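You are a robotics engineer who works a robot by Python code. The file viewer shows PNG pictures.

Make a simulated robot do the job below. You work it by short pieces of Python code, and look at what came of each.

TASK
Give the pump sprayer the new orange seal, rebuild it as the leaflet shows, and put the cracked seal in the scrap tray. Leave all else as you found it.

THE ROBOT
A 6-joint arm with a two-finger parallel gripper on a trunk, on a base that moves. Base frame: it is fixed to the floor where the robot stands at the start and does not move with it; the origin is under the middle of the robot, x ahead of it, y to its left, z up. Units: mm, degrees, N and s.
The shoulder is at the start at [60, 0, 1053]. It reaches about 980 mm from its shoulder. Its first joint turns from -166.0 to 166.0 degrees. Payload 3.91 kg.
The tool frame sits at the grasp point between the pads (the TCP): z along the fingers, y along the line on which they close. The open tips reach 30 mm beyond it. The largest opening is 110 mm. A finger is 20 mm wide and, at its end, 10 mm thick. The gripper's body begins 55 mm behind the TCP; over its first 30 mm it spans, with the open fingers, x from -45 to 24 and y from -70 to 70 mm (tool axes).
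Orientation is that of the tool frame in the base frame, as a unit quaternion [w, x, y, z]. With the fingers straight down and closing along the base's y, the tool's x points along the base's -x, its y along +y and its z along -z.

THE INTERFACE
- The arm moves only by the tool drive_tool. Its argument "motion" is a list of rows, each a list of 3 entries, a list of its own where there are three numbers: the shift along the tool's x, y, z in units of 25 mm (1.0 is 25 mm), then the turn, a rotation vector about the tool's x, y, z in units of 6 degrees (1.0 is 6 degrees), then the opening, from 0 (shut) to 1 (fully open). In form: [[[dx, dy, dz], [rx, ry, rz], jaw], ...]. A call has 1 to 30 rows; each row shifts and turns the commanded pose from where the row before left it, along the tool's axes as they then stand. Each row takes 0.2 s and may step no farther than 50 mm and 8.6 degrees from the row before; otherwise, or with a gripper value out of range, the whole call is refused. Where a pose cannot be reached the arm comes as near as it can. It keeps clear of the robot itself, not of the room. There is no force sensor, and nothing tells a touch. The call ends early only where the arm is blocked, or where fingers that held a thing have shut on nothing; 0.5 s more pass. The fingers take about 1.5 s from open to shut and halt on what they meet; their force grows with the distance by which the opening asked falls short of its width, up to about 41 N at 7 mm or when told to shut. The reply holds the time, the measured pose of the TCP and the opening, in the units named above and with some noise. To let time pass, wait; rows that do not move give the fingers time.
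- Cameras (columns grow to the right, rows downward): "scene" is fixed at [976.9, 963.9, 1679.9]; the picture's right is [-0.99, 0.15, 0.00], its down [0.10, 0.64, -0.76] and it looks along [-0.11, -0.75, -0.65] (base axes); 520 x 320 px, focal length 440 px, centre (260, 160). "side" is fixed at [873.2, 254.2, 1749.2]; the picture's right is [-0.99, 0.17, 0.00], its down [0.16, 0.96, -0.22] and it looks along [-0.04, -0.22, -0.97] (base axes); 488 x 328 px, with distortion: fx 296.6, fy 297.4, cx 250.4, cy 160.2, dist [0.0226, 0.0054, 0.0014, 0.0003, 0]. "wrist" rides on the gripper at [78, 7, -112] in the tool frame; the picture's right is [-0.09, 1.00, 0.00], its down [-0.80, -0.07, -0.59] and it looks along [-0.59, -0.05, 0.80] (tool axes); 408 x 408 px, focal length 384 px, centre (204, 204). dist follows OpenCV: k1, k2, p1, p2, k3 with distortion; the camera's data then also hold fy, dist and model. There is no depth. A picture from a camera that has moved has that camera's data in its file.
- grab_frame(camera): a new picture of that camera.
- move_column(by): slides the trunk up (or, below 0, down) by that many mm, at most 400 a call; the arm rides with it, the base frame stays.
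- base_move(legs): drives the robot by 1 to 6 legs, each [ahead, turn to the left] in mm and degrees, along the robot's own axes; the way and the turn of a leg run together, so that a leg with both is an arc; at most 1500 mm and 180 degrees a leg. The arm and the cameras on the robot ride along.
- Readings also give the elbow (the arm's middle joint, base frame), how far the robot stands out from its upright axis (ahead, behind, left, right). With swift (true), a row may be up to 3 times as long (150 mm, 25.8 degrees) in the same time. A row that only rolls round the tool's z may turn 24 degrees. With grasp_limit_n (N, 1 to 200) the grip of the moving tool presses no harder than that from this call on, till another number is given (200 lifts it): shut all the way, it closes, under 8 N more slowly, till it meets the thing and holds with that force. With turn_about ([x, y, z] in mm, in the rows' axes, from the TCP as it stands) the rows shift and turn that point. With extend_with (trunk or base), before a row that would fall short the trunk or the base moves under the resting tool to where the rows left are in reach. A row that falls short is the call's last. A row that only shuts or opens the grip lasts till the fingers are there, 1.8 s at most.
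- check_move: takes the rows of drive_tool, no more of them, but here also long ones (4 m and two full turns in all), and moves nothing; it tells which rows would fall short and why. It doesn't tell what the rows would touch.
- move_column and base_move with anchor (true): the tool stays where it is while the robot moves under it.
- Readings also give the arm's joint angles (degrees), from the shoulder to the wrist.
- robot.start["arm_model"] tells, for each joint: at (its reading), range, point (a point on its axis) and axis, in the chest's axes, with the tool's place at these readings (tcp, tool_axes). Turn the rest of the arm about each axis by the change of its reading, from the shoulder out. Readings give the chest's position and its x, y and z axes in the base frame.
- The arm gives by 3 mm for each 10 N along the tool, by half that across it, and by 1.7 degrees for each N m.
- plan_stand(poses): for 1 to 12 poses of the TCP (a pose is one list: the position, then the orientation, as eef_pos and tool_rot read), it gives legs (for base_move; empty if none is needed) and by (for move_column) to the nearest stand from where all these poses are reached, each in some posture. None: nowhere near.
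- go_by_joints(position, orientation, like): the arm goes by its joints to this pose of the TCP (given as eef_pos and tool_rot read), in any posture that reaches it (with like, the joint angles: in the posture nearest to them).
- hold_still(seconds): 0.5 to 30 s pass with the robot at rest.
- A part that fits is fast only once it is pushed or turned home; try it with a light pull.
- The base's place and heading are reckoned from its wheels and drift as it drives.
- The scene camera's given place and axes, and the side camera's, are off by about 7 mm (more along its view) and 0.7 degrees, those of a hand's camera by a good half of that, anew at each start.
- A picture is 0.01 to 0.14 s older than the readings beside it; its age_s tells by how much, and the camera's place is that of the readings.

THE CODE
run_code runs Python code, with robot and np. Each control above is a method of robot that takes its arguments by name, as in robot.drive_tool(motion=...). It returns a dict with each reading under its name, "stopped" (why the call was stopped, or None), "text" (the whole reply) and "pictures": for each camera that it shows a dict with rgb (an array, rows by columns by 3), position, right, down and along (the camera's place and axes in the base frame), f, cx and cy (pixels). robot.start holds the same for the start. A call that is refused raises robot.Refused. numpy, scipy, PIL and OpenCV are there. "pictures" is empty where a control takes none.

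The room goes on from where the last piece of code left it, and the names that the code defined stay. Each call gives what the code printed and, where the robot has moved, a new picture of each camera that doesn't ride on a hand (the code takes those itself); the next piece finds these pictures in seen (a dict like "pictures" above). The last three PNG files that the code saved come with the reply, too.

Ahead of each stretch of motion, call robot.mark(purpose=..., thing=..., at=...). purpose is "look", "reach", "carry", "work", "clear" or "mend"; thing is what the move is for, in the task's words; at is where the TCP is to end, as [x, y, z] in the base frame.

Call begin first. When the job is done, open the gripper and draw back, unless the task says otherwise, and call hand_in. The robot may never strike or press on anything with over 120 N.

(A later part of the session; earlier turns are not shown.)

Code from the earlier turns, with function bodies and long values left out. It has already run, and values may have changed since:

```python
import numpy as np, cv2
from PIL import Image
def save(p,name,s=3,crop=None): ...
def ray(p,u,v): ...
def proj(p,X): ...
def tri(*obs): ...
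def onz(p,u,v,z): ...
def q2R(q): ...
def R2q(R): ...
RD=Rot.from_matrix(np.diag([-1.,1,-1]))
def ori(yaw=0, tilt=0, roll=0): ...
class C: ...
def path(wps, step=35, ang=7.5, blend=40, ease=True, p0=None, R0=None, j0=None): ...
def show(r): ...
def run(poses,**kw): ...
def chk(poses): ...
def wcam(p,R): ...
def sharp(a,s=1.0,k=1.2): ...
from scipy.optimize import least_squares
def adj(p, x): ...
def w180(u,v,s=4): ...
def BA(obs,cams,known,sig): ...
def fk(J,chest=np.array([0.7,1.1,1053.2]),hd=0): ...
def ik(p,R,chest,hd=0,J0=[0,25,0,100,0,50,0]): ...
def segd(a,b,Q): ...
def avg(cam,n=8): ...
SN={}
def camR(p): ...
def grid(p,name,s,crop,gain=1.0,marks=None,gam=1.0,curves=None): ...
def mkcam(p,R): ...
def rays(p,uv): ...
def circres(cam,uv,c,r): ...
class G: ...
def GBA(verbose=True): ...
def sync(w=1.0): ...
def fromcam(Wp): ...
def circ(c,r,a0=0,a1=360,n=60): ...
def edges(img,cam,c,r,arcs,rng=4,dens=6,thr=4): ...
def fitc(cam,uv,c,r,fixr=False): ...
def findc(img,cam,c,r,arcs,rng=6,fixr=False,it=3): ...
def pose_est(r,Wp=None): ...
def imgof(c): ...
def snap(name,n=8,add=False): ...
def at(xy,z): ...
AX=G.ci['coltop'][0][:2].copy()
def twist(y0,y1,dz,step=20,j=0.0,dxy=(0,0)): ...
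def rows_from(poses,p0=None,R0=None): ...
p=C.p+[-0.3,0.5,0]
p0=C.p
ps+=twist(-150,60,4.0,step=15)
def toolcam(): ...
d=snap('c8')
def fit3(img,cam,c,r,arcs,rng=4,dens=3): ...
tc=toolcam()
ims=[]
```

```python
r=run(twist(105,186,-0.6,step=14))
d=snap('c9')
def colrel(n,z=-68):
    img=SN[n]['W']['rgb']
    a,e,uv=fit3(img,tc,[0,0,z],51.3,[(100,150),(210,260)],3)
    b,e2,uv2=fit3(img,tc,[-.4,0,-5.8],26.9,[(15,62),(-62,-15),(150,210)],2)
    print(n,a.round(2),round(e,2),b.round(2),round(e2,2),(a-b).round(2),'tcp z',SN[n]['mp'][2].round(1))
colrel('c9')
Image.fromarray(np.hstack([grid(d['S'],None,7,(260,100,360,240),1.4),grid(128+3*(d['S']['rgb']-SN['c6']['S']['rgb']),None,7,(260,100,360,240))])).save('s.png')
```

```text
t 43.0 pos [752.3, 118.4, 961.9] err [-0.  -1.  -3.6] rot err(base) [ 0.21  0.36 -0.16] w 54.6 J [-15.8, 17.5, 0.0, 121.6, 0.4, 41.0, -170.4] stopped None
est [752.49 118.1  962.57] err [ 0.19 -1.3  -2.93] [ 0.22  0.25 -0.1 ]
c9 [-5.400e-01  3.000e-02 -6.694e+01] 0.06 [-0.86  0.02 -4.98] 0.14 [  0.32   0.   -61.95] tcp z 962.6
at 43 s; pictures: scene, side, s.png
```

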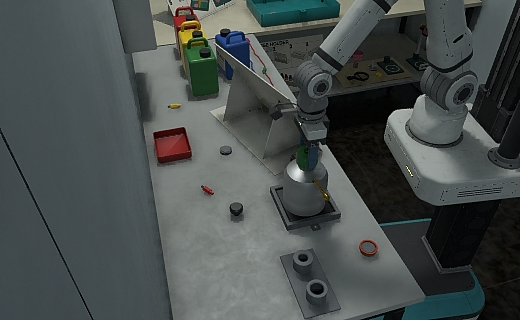

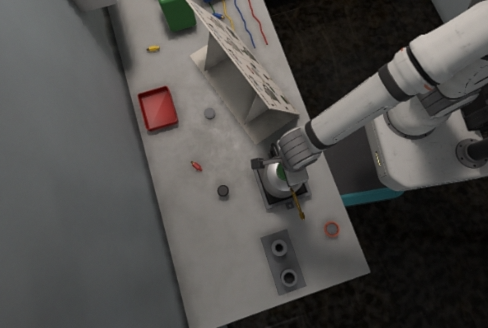

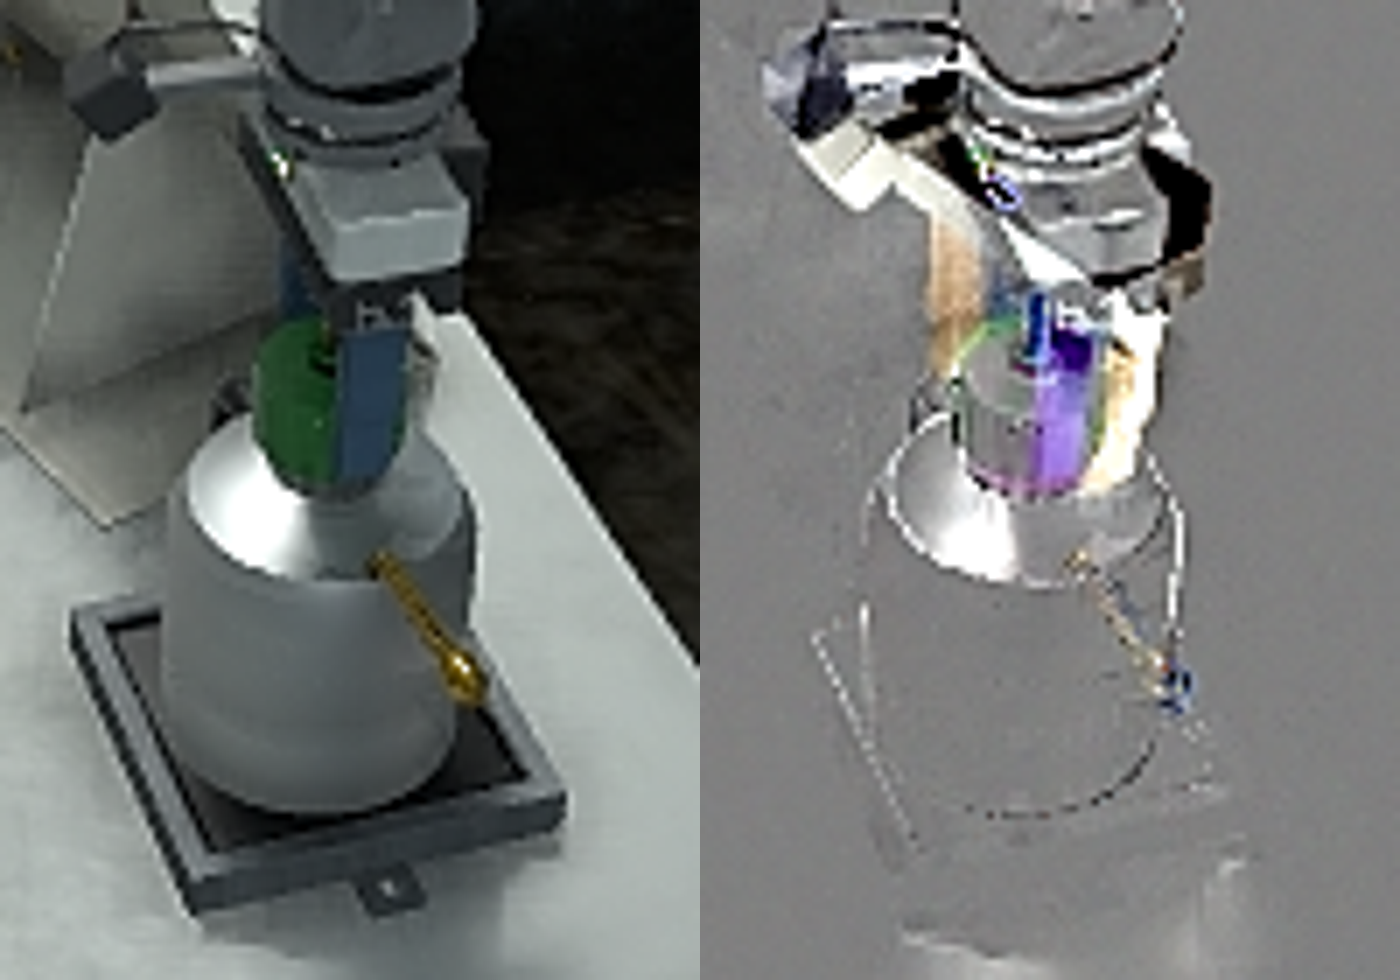

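```python
ims=[]
for n in ['c6','c7','c8','c9']:
    img=SN[n]['W']['rgb']
    a,rr,e,uv=findc(img,tc,[-.4,-1.2*(n=='c6'),-66.8],51.3,[(100,150),(210,260)],4,fixr=True)
    b,rr,e2,uv2=findc(img,tc,[-.4,-1.2*(n=='c6'),-5.8],26.9,[(15,62),(-62,-15)],3,fixr=True)
    c,rr,e3,uv3=findc(img,tc,[-.4,-1.2*(n=='c6'),-40],27.3,[(130,230)],4,fixr=True)
    print(n,a.round(2),round(e,2),b.round(2),round(e2,2),c.round(2),round(e3,2))
    ims.append(grid(SN[n]['W'],None,3,(70,0,330,260),1.3,curves=[uv,uv2,uv3]))
Image.fromarray(np.vstack([np.hstack(ims[:2]),np.hstack(ims[2:])])).save('w.png')
```

```text
c6 [  0.27  -1.35 -66.8 ] 0.77 [ 1.15 -1.6  -5.8 ] 0.34 [  0.29  -1.53 -40.  ] 0.55
c7 [-4.90e-01 -1.00e-02 -6.68e+01] 0.54 [-0.51  0.1  -5.8 ] 0.23 [ -0.51  -0.11 -40.  ] 0.52
c8 [ -0.41   0.07 -66.8 ] 0.06 [-0.42 -0.18 -5.8 ] 0.14 [ -0.56  -0.16 -40.  ] 0.34
c9 [ -0.49   0.07 -66.8 ] 0.11 [-0.03 -0.1  -5.8 ] 1.22 [ -0.6   -0.24 -40.  ] 0.49
at 43 s; pictures: w.png
```

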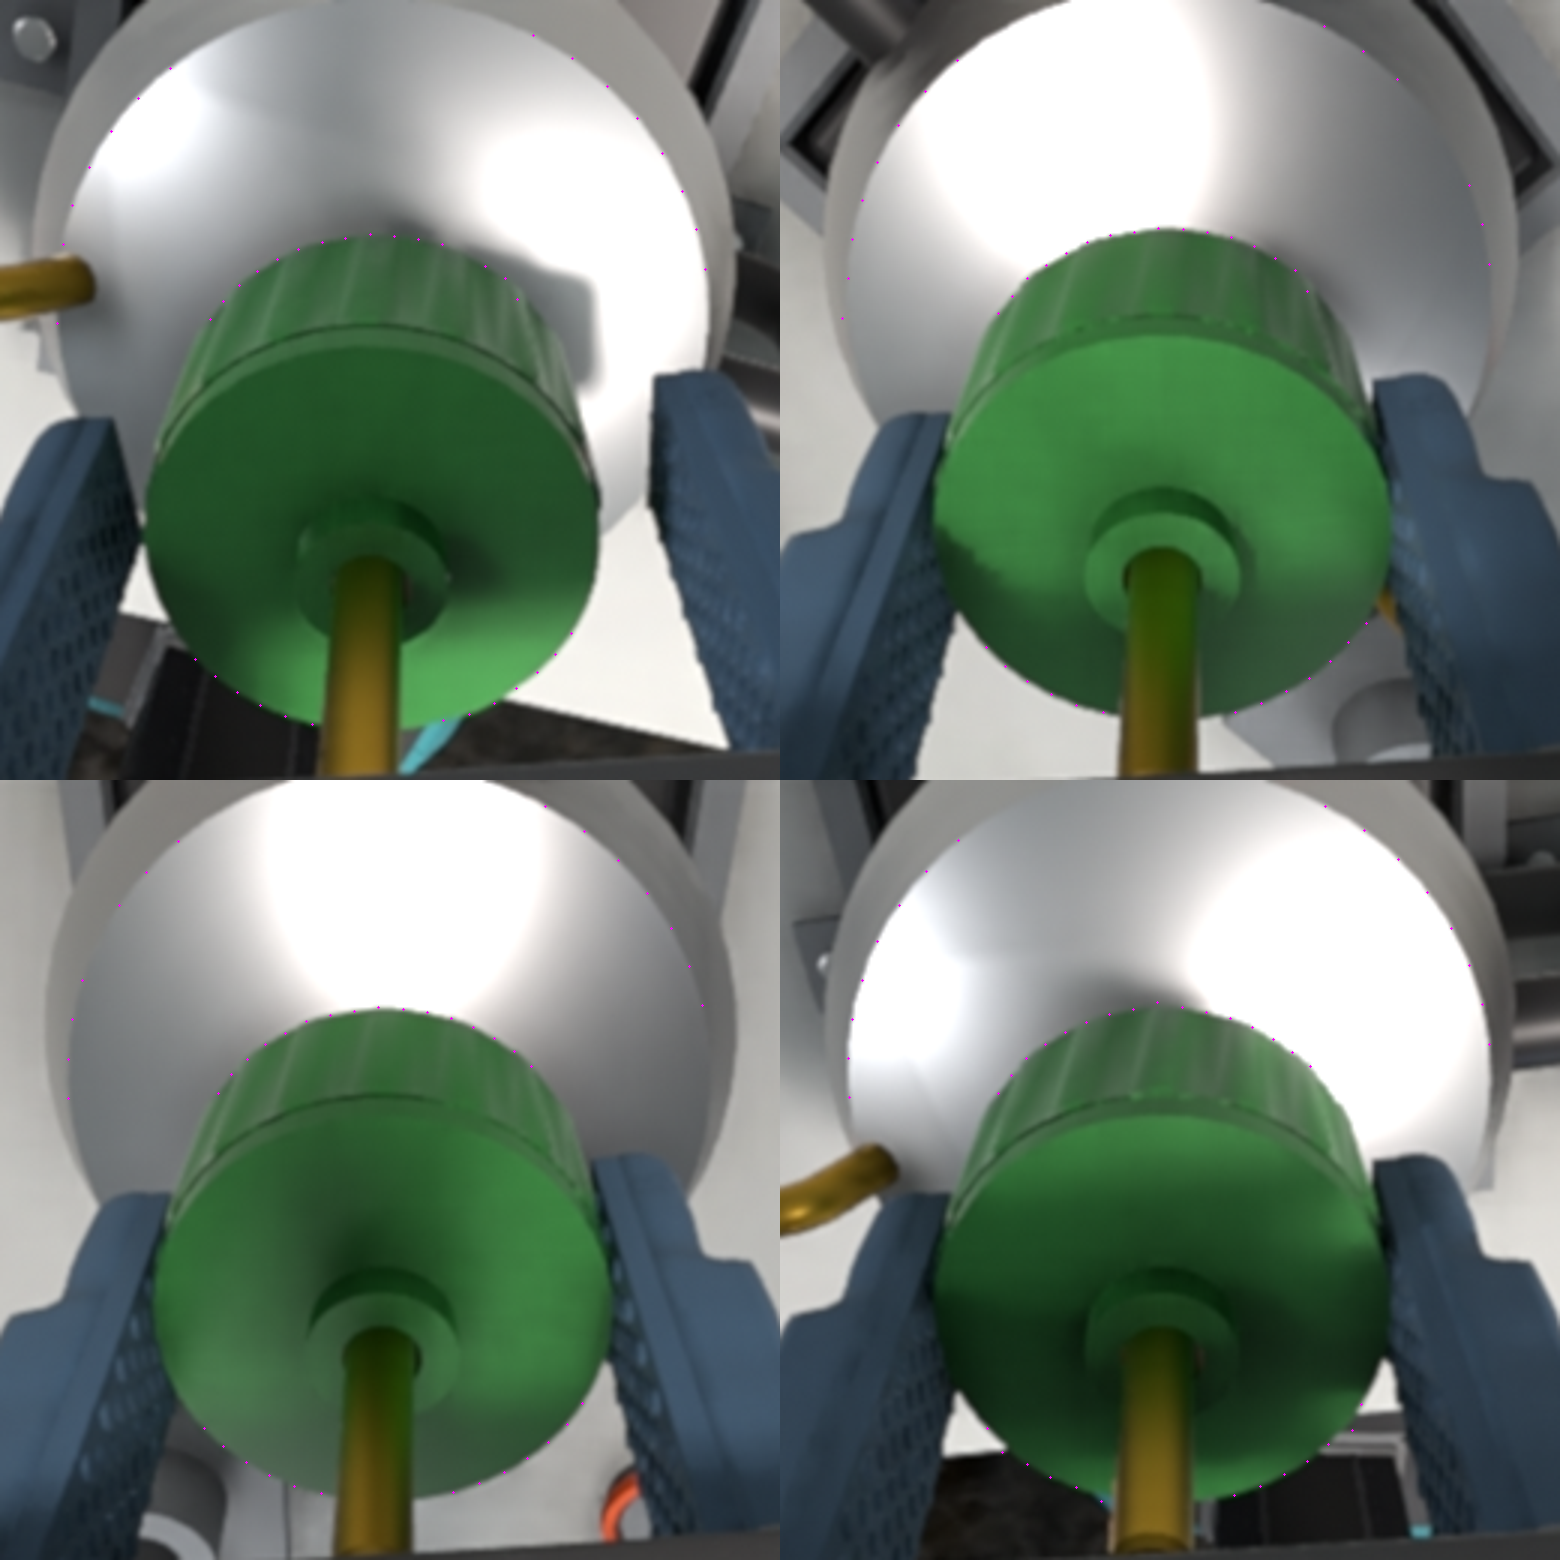

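```python
r=run(path([(C.p+[0,0.4,7],)],step=3.5,ease=False))
d=snap('c10')
colrel('c10',-70)
Image.fromarray(np.hstack([grid(SN[n]['W'],None,2,(0,0,408,300)) for n in ['c9','c10']])).save('w.png')
Image.fromarray(np.hstack([grid(d['S'],None,7,(260,100,360,240),1.4),grid(128+3*(d['S']['rgb']-SN['c6']['S']['rgb']),None,7,(260,100,360,240))])).save('s.png')
```

```text
t 44.1 pos [753.5, 118.6, 972.3] err [ 1.2 -1.2 -0.2] rot err(base) [ 0.34  0.13 -0.27] w 54.6 J [-15.8, 16.5, 0.0, 121.1, 0.3, 42.4, -170.2] stopped None
est [753.36 118.14 972.82] err [ 1.06 -1.66  0.32] [ 0.23  0.08 -0.24]
c10 [-5.100e-01  2.000e-02 -6.695e+01] 0.08 [-0.89  0.04 -4.92] 0.1 [ 3.800e-01 -2.000e-02 -6.203e+01] tcp z 972.8
at 44 s; pictures: scene, side, w.png, s.png
```

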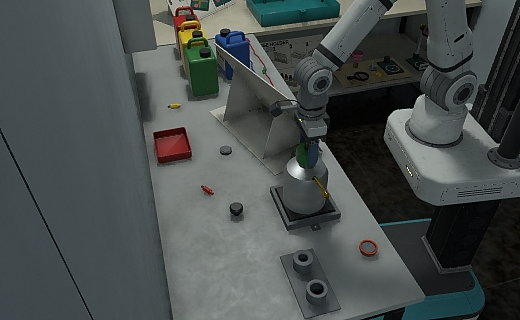

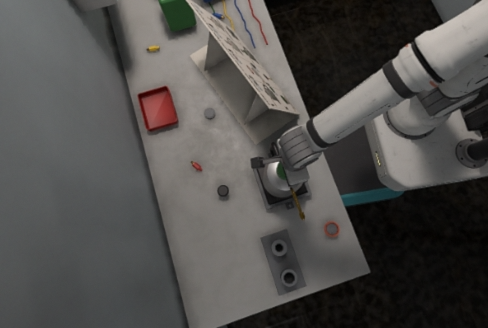

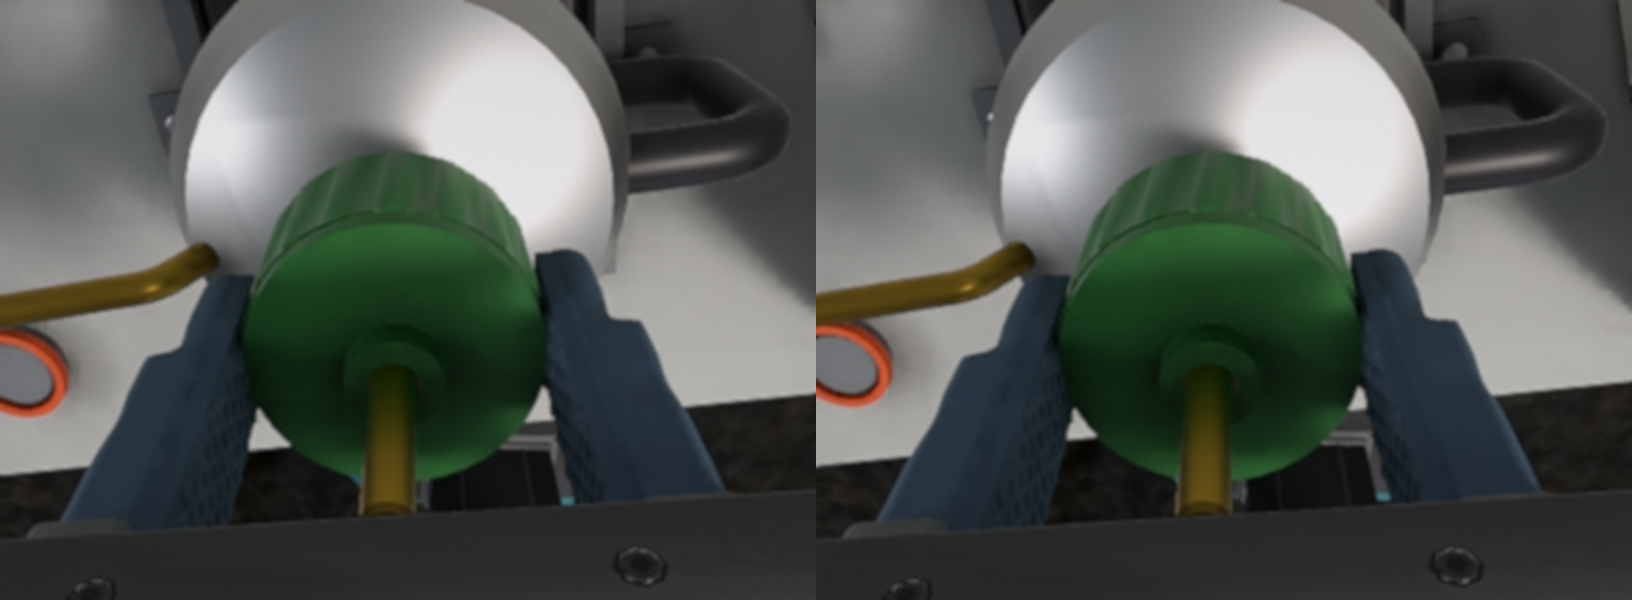

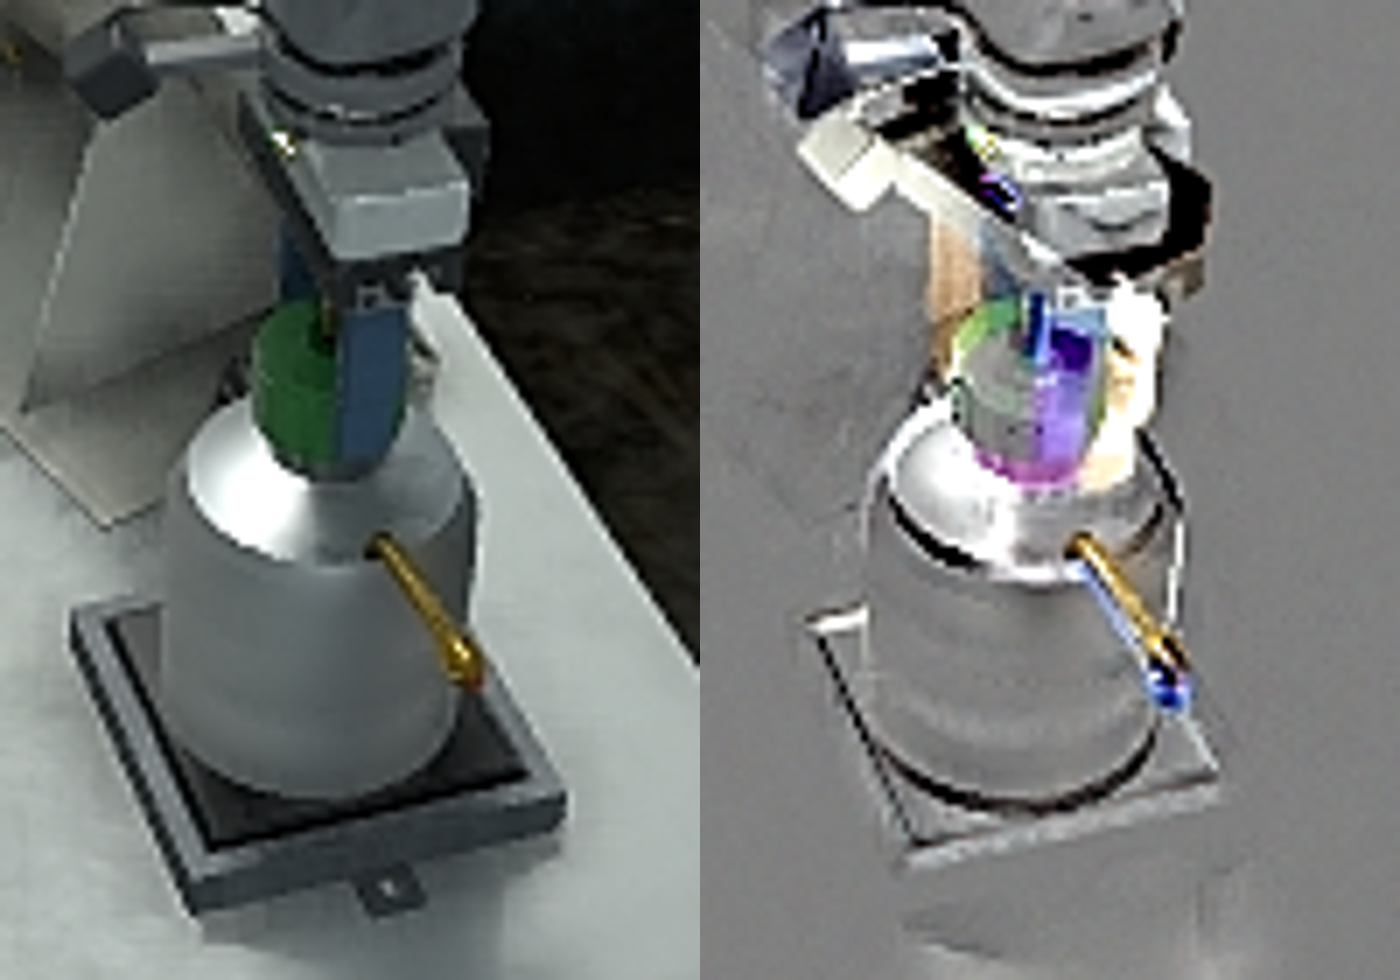

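```python
ps=path([(C.p+[-0.6,0.3,-11.6],)],step=3,ease=True)
r=run(ps)
print(pose_est(C.last)[0])
r=run([(C.p,C.R,0.64)]+twist(186,-40,0,step=23,j=0.64))
d=snap('c11',add=True)
colrel('c11',-66)
cc,rr,e,uv=findc(d['W']['rgb'],d['cam'],at(AX,894.4),51.3,[(-40+100,-40+260)],4,fixr=True); print(cc,e)
Image.fromarray(np.hstack([grid(SN[n]['W'],None,2,(0,0,408,300)) for n in ['c10','c11']])).save('w.png')
Image.fromarray(np.hstack([grid(d['S'],None,7,(260,100,360,240),1.4),grid(128+3*(d['S']['rgb']-SN['c6']['S']['rgb']),None,7,(260,100,360,240))])).save('s.png')
```

```text
t 45.3 pos [751.3, 120.8, 961.2] err [-0.4  0.7  0.3] rot err(base) [ 0.23 -0.1  -0.38] w 54.6 J [-16.0, 17.3, 0.0, 122.0, 0.2, 40.5, -169.9] stopped None
[751.04388103 120.50938006 961.9665493 ]
t 48.4 pos [752.6, 120.1, 959.4] err [ 0.9 -0.  -1.5] rot err(base) [ 0.04  0.11 -0.13] w 70.4 J [-16.0, 17.8, 0.0, 121.9, 0.1, 40.4, 56.0] stopped None
est [752.14 119.9  959.66] err [ 0.44 -0.2  -1.24] [ 0.06  0.08 -0.15]
c11 [  0.57   0.19 -65.69] 0.08 [-1.68  0.54 -5.03] 0.19 [  2.25  -0.35 -60.66] tcp z 959.7
[752.644427  119.7847075 894.4      ] 0.14965244946150782
at 48 s; pictures: scene, side, w.png, s.png
```

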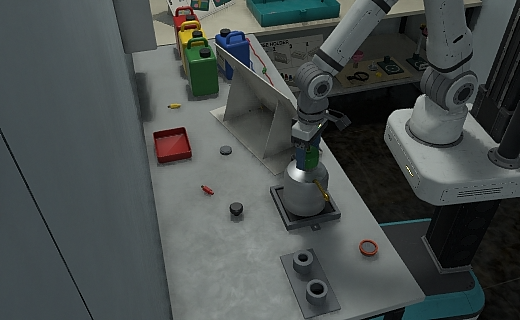

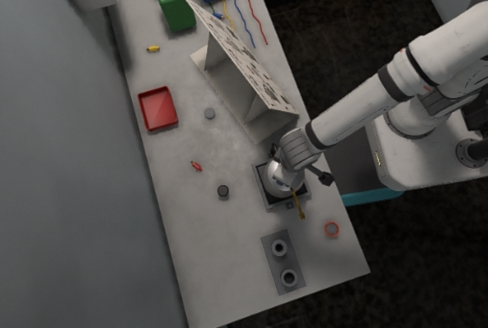

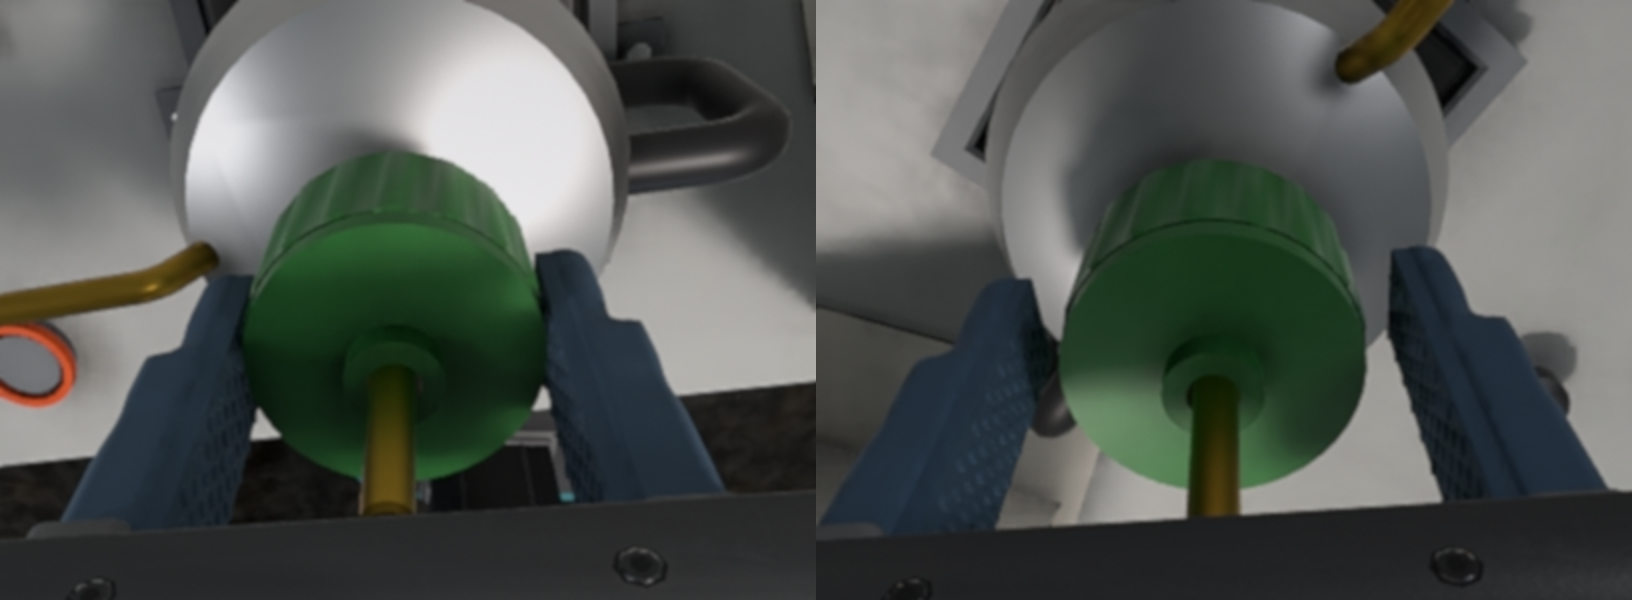

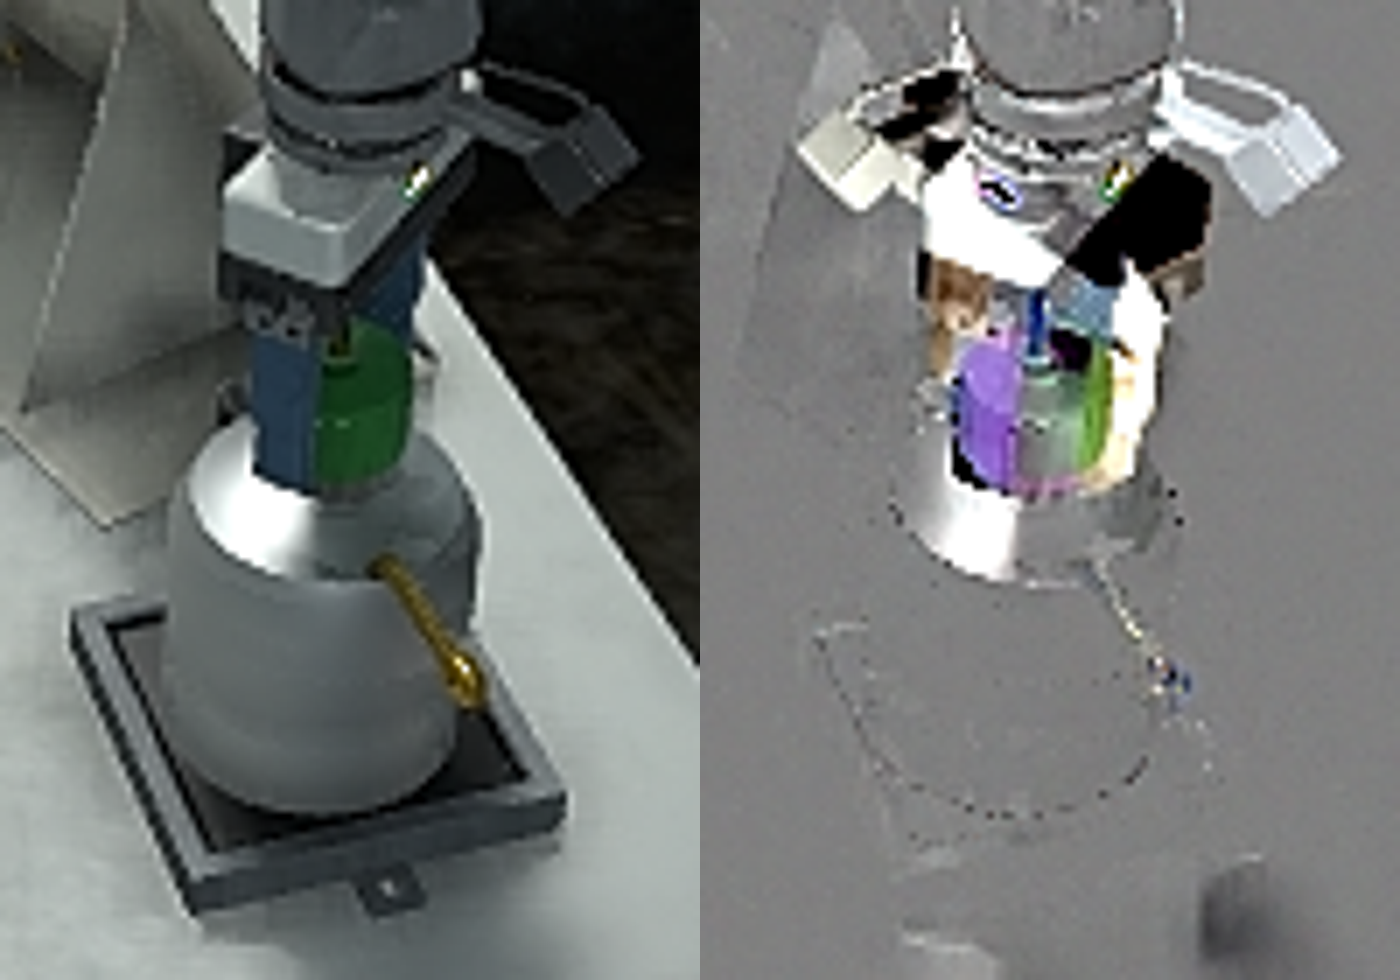

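```python
r=run([(C.p,C.R,0.0)]+twist(-40,70,8,step=11))
d=snap('c12')
def shoulder(n):
    best=None
    for z in range(-58,-90,-4):
        try:
            a,e,uv=fit3(SN[n]['W']['rgb'],tc,[0,0,z],51.3,[(90,140),(220,270)],3)
            if best is None or e<best[1]: best=(a,e)
        except Exception as ex: pass
    print(n,'shoulder in tool',best[0].round(2),round(best[1],2),'base z',(SN[n]['mp'][2]+best[0][2]).round(1))
shoulder('c11');shoulder('c12')
Image.fromarray(np.hstack([grid(SN[n]['W'],None,2,(0,0,408,300)) for n in ['c11','c12']])).save('w.png')
Image.fromarray(np.hstack([grid(d['S'],None,7,(260,100,360,240),1.4),grid(128+3*(d['S']['rgb']-SN['c11']['S']['rgb']),None,7,(260,100,360,240))])).save('s.png')
```

```text
t 51.5 pos [752.9, 120.0, 967.9] err [ 1.2 -0.1 -1. ] rot err(base) [0.   0.   0.21] w 54.6 J [-16.0, 17.0, 0.0, 121.4, 0.0, 41.7, -54.1] stopped None
est [752.05 119.67 967.69] err [ 0.35 -0.43 -1.21] [-0.01  0.06  0.14]
c11 shoulder in tool [  0.55   0.18 -65.74] 0.1 base z 893.9
c12 shoulder in tool [ -0.27  -0.1  -73.68] 0.08 base z 894.0
at 52 s; pictures: scene, side, w.png, s.png
```

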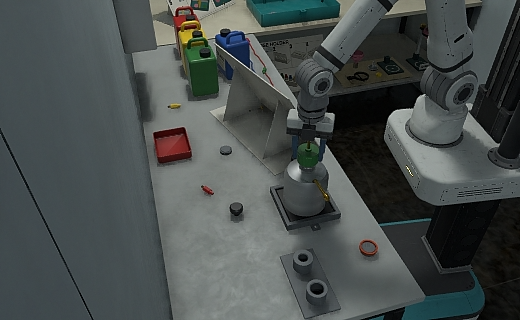

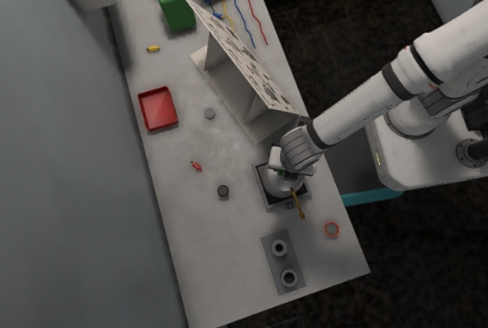

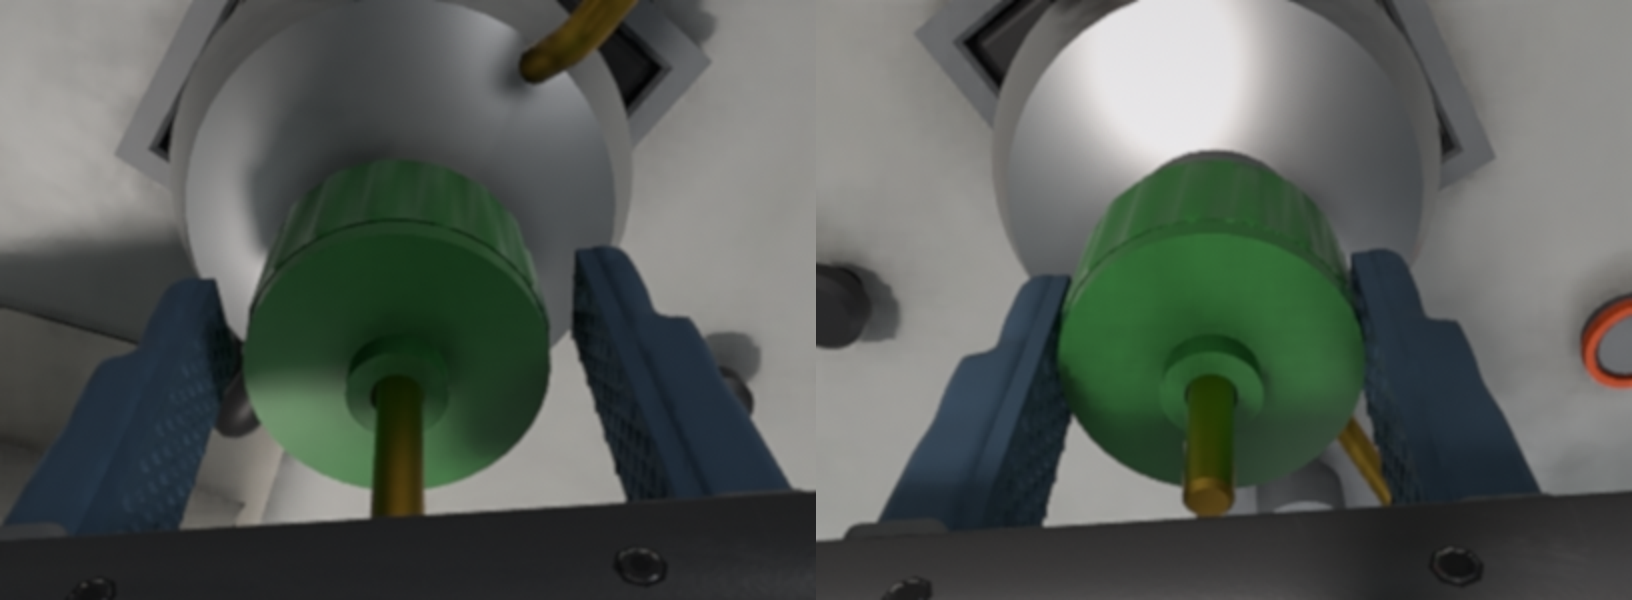

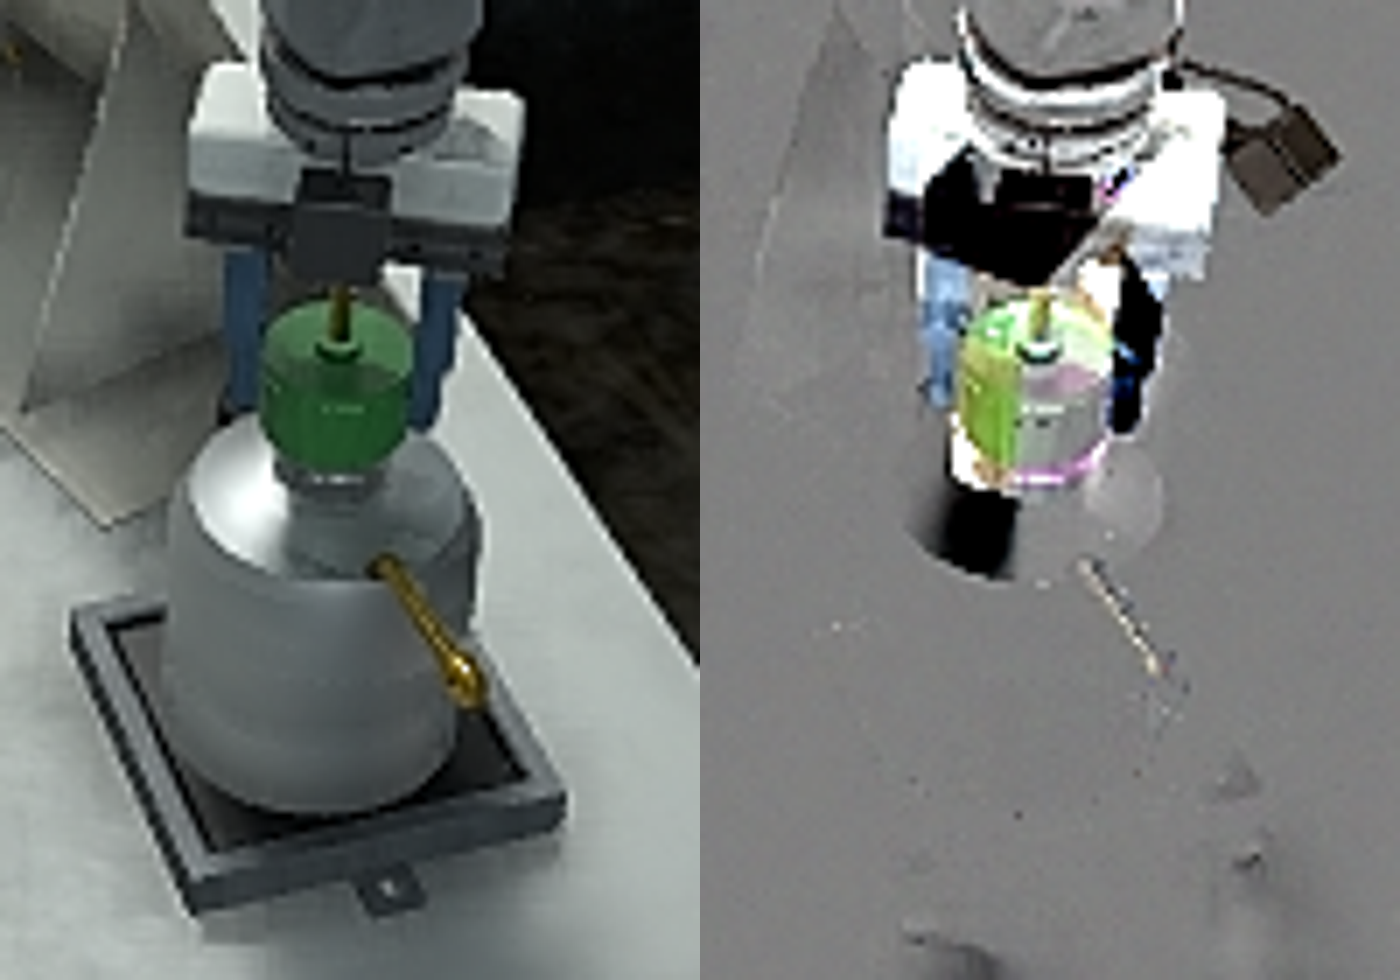

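```python
CO=np.array([935,235,798.5])
robot.mark(purpose='carry',thing='collar',at=list(CO))
ps=path([(C.p+[0,0,42],)],step=10,ease=False)
ps+=path([(C.p+[0,0,84],)],step=16,ease=False,p0=ps[-1][0])
r=run(ps)
d=snap('c13',add=True)
grid(d['W'],'w.png',3,(0,0,408,300),1.2)
grid(d['S'],'s.png',10,(270,85,350,215),1.4);
```

```text
t 53.5 pos [753.8, 119.5, 1053.1] err [ 2.1 -0.6  0.2] rot err(base) [0.   0.   0.05] w 54.6 J [-16.0, 9.6, 0.0, 115.7, 0.1, 54.7, -54.1] stopped None
est [ 753.31  119.77 1053.22] err [ 1.61 -0.33  0.32] [0.04 0.03 0.03]
at 54 s; pictures: scene, side, w.png, s.png
```

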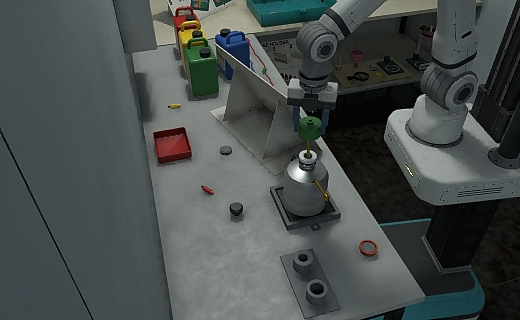

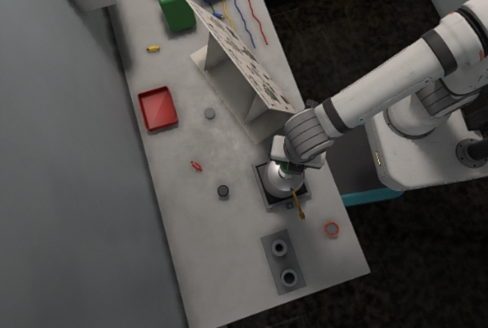

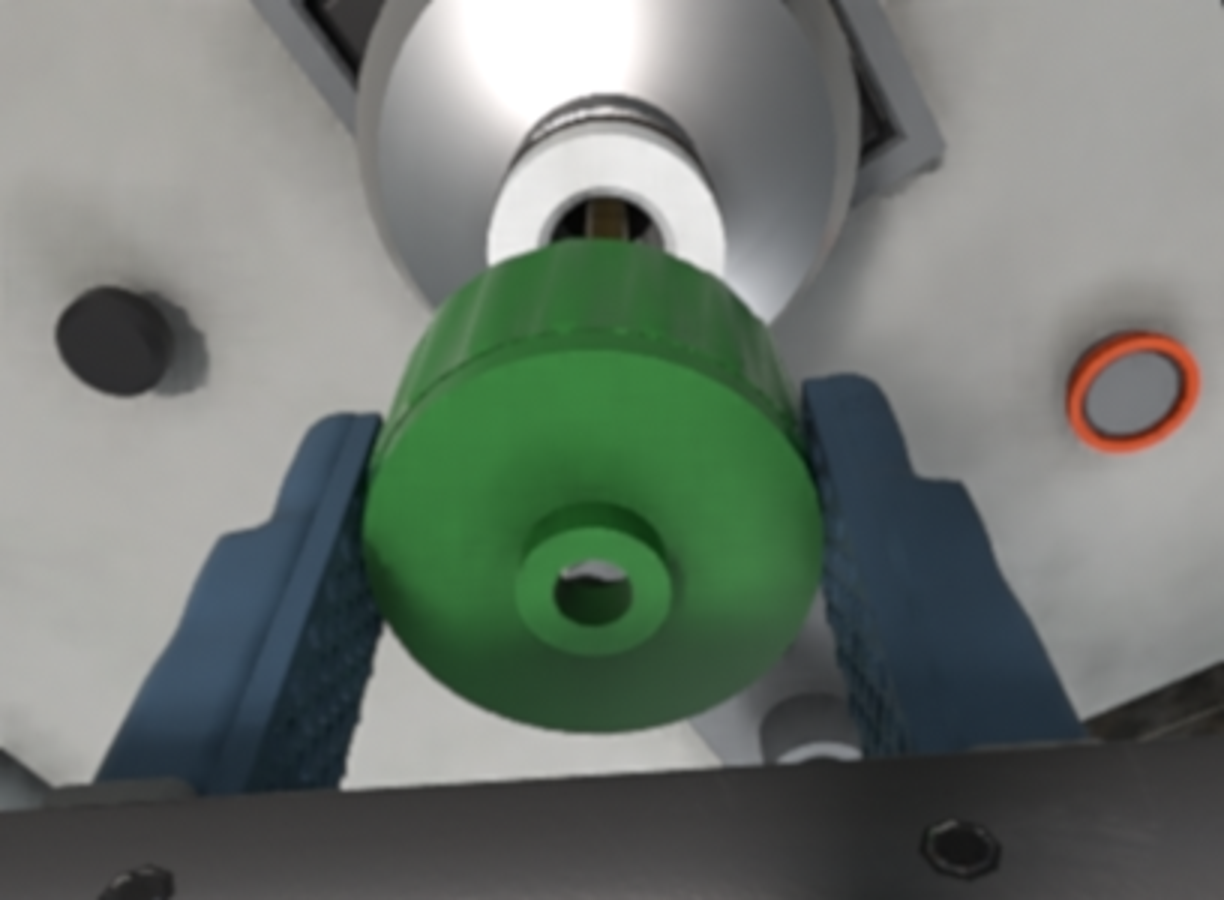

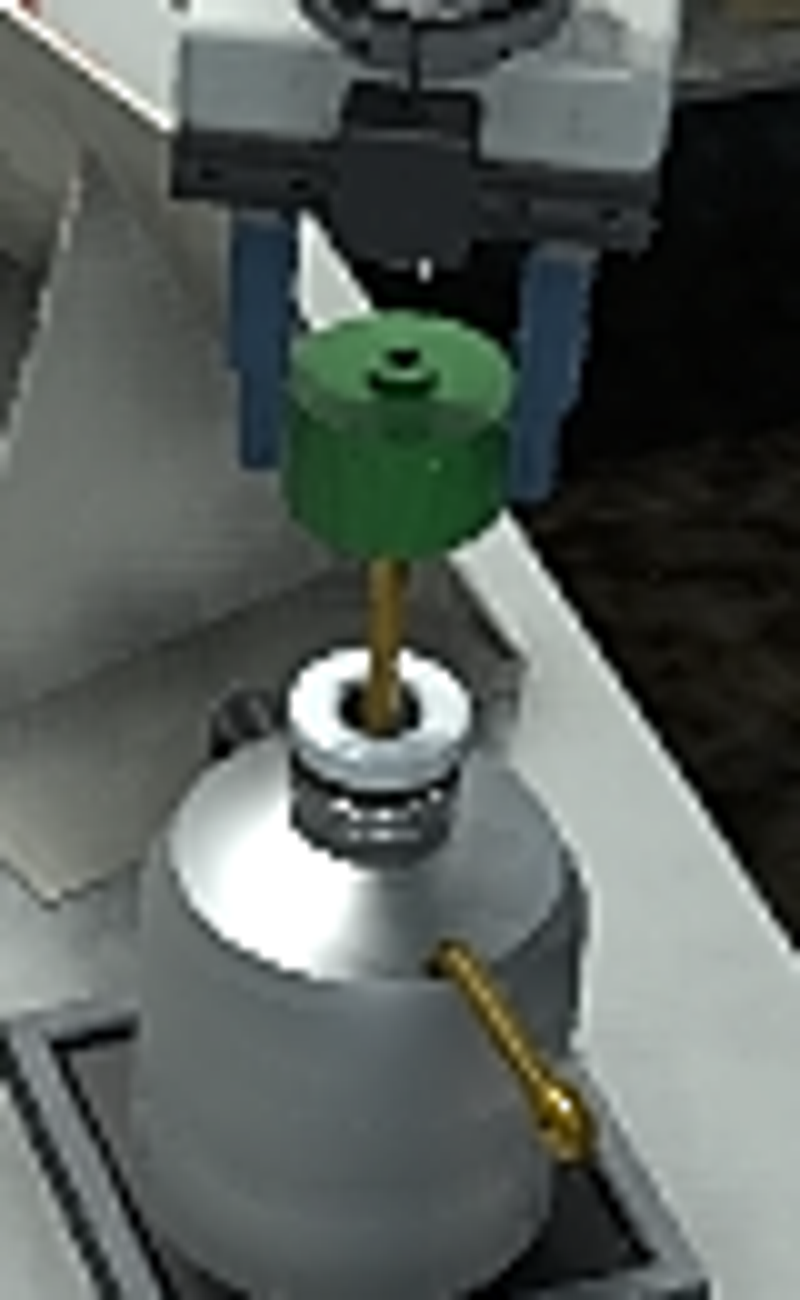

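```python
ps=path([((CO[0],CO[1],1056),),((CO[0],CO[1],815),)],step=42,blend=90)
ps+=path([((CO[0],CO[1],798),)],step=6,ease=False,p0=ps[-1][0])
chk(ps)
r=run(ps)
d=snap('c14')
grid(d['W'],'w.png',2,(0,0,408,300),1.2)
grid(d['S'],'s.png',16,(280,130,340,195),1.4);
```

```text
15 every row is in reach
t 56.8 pos [935.7, 233.7, 796.9] err [ 0.7 -1.3 -1.1] rot err(base) [ 0.12  0.23 -0.11] w 54.6 J [-21.4, 56.2, 0.0, 80.1, 0.1, 43.7, -48.7] stopped None
est [934.42 233.98 797.3 ] err [-0.58 -1.02 -0.7 ] [ 0.07  0.11 -0.03]
at 57 s; pictures: scene, side, w.png, s.png
```

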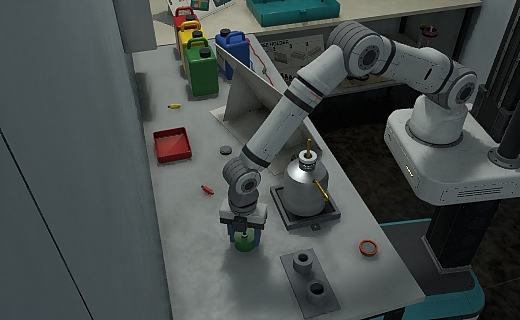

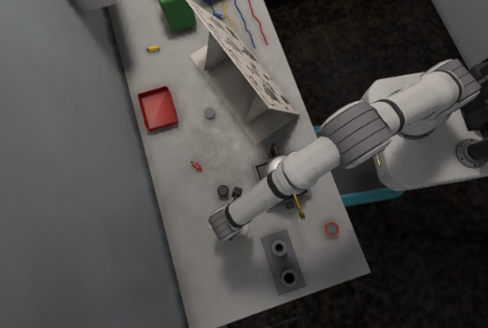

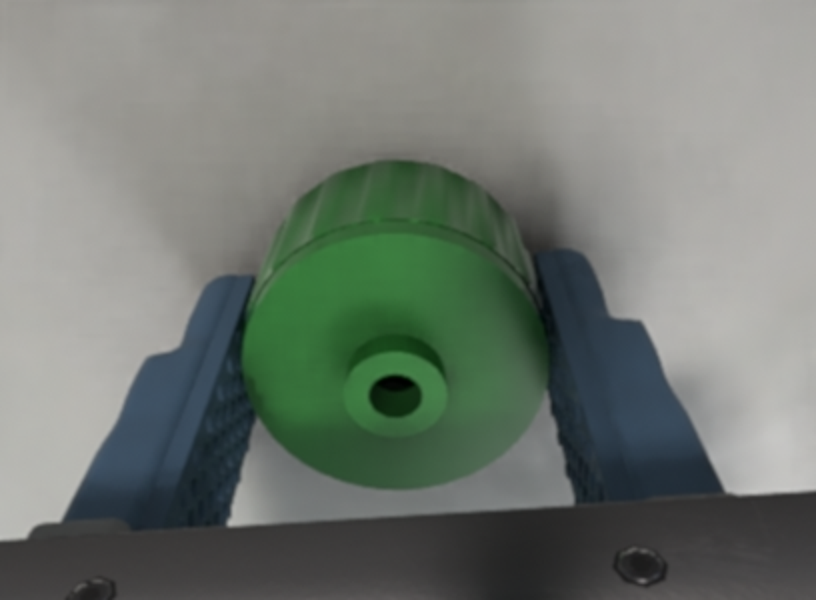

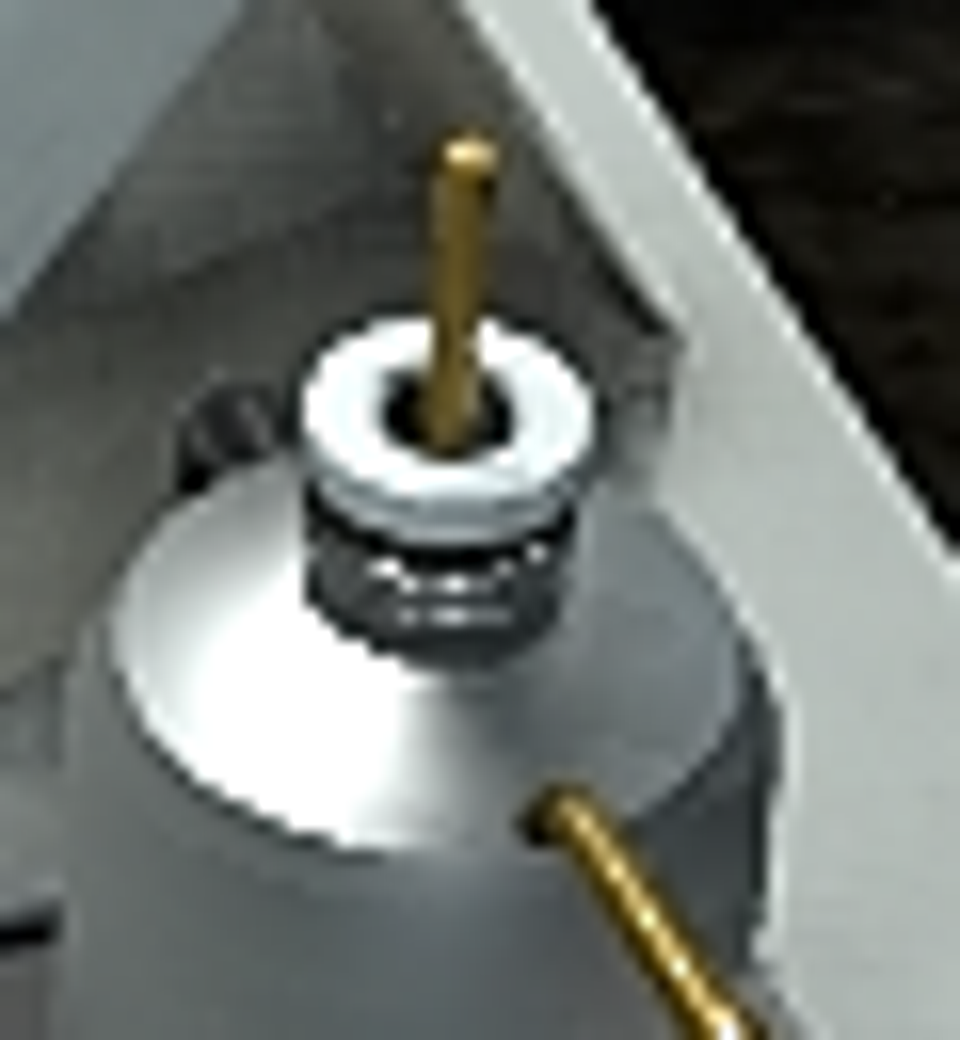

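```python
robot.mark(purpose='clear',thing='collar',at=list(CO))
r=run([(C.p,C.R,0.66)])
d=snap('c15',add=True)
b,e2,uv2=fit3(d['W']['rgb'],d['cam'],[934.6,234.3,793],26.9,[(70-62,70+62),(70+150,70+210)],3); print('collar on bench',b,e2); COLTOP=b
ps=path([((CO[0],CO[1],860),ori(68),0.66),((CO[0],CO[1],1075),ori(40),0.5),((752.2,119.7,1075),ori(4),0.3),((752.0,119.7,1040),ori(0),0.3)],step=42,blend=80)
chk(ps)
robot.mark(purpose='reach',thing='pump rod',at=[752.5,119.7,985])
r=run(ps)
d=snap('r0',add=True)
grid(d['W'],'w.png',6,(90,0,320,220),1.1)
grid(d['S'],'s.png',6,(200,100,390,320),1.4);
```

```text
t 57.6 pos [935.5, 233.8, 796.6] err [ 0.5 -1.2 -1.4] rot err(base) [ 0.09  0.07 -0.04] w 72.7 J [-21.4, 56.3, 0.0, 80.1, 0.1, 43.7, -48.6] stopped None
est [934.14 233.98 796.69] err [-0.86 -1.02 -1.31] [ 0.04  0.08 -0.04]
collar on bench [934.17042253 234.51922723 792.75262255] 0.09292941695649806
14 every row is in reach
t 60.9 pos [753.1, 118.1, 1040.9] err [ 1.1 -1.6  0.9] rot err(base) [0.11 0.23 0.  ] w 32.9 J [-15.7, 10.6, 0.0, 116.8, 0.3, 52.9, 15.5] stopped None
est [ 752.86  118.54 1040.16] err [ 0.86 -1.16  0.16] [0.16 0.31 0.02]
at 61 s; pictures: scene, side, w.png, s.png
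```

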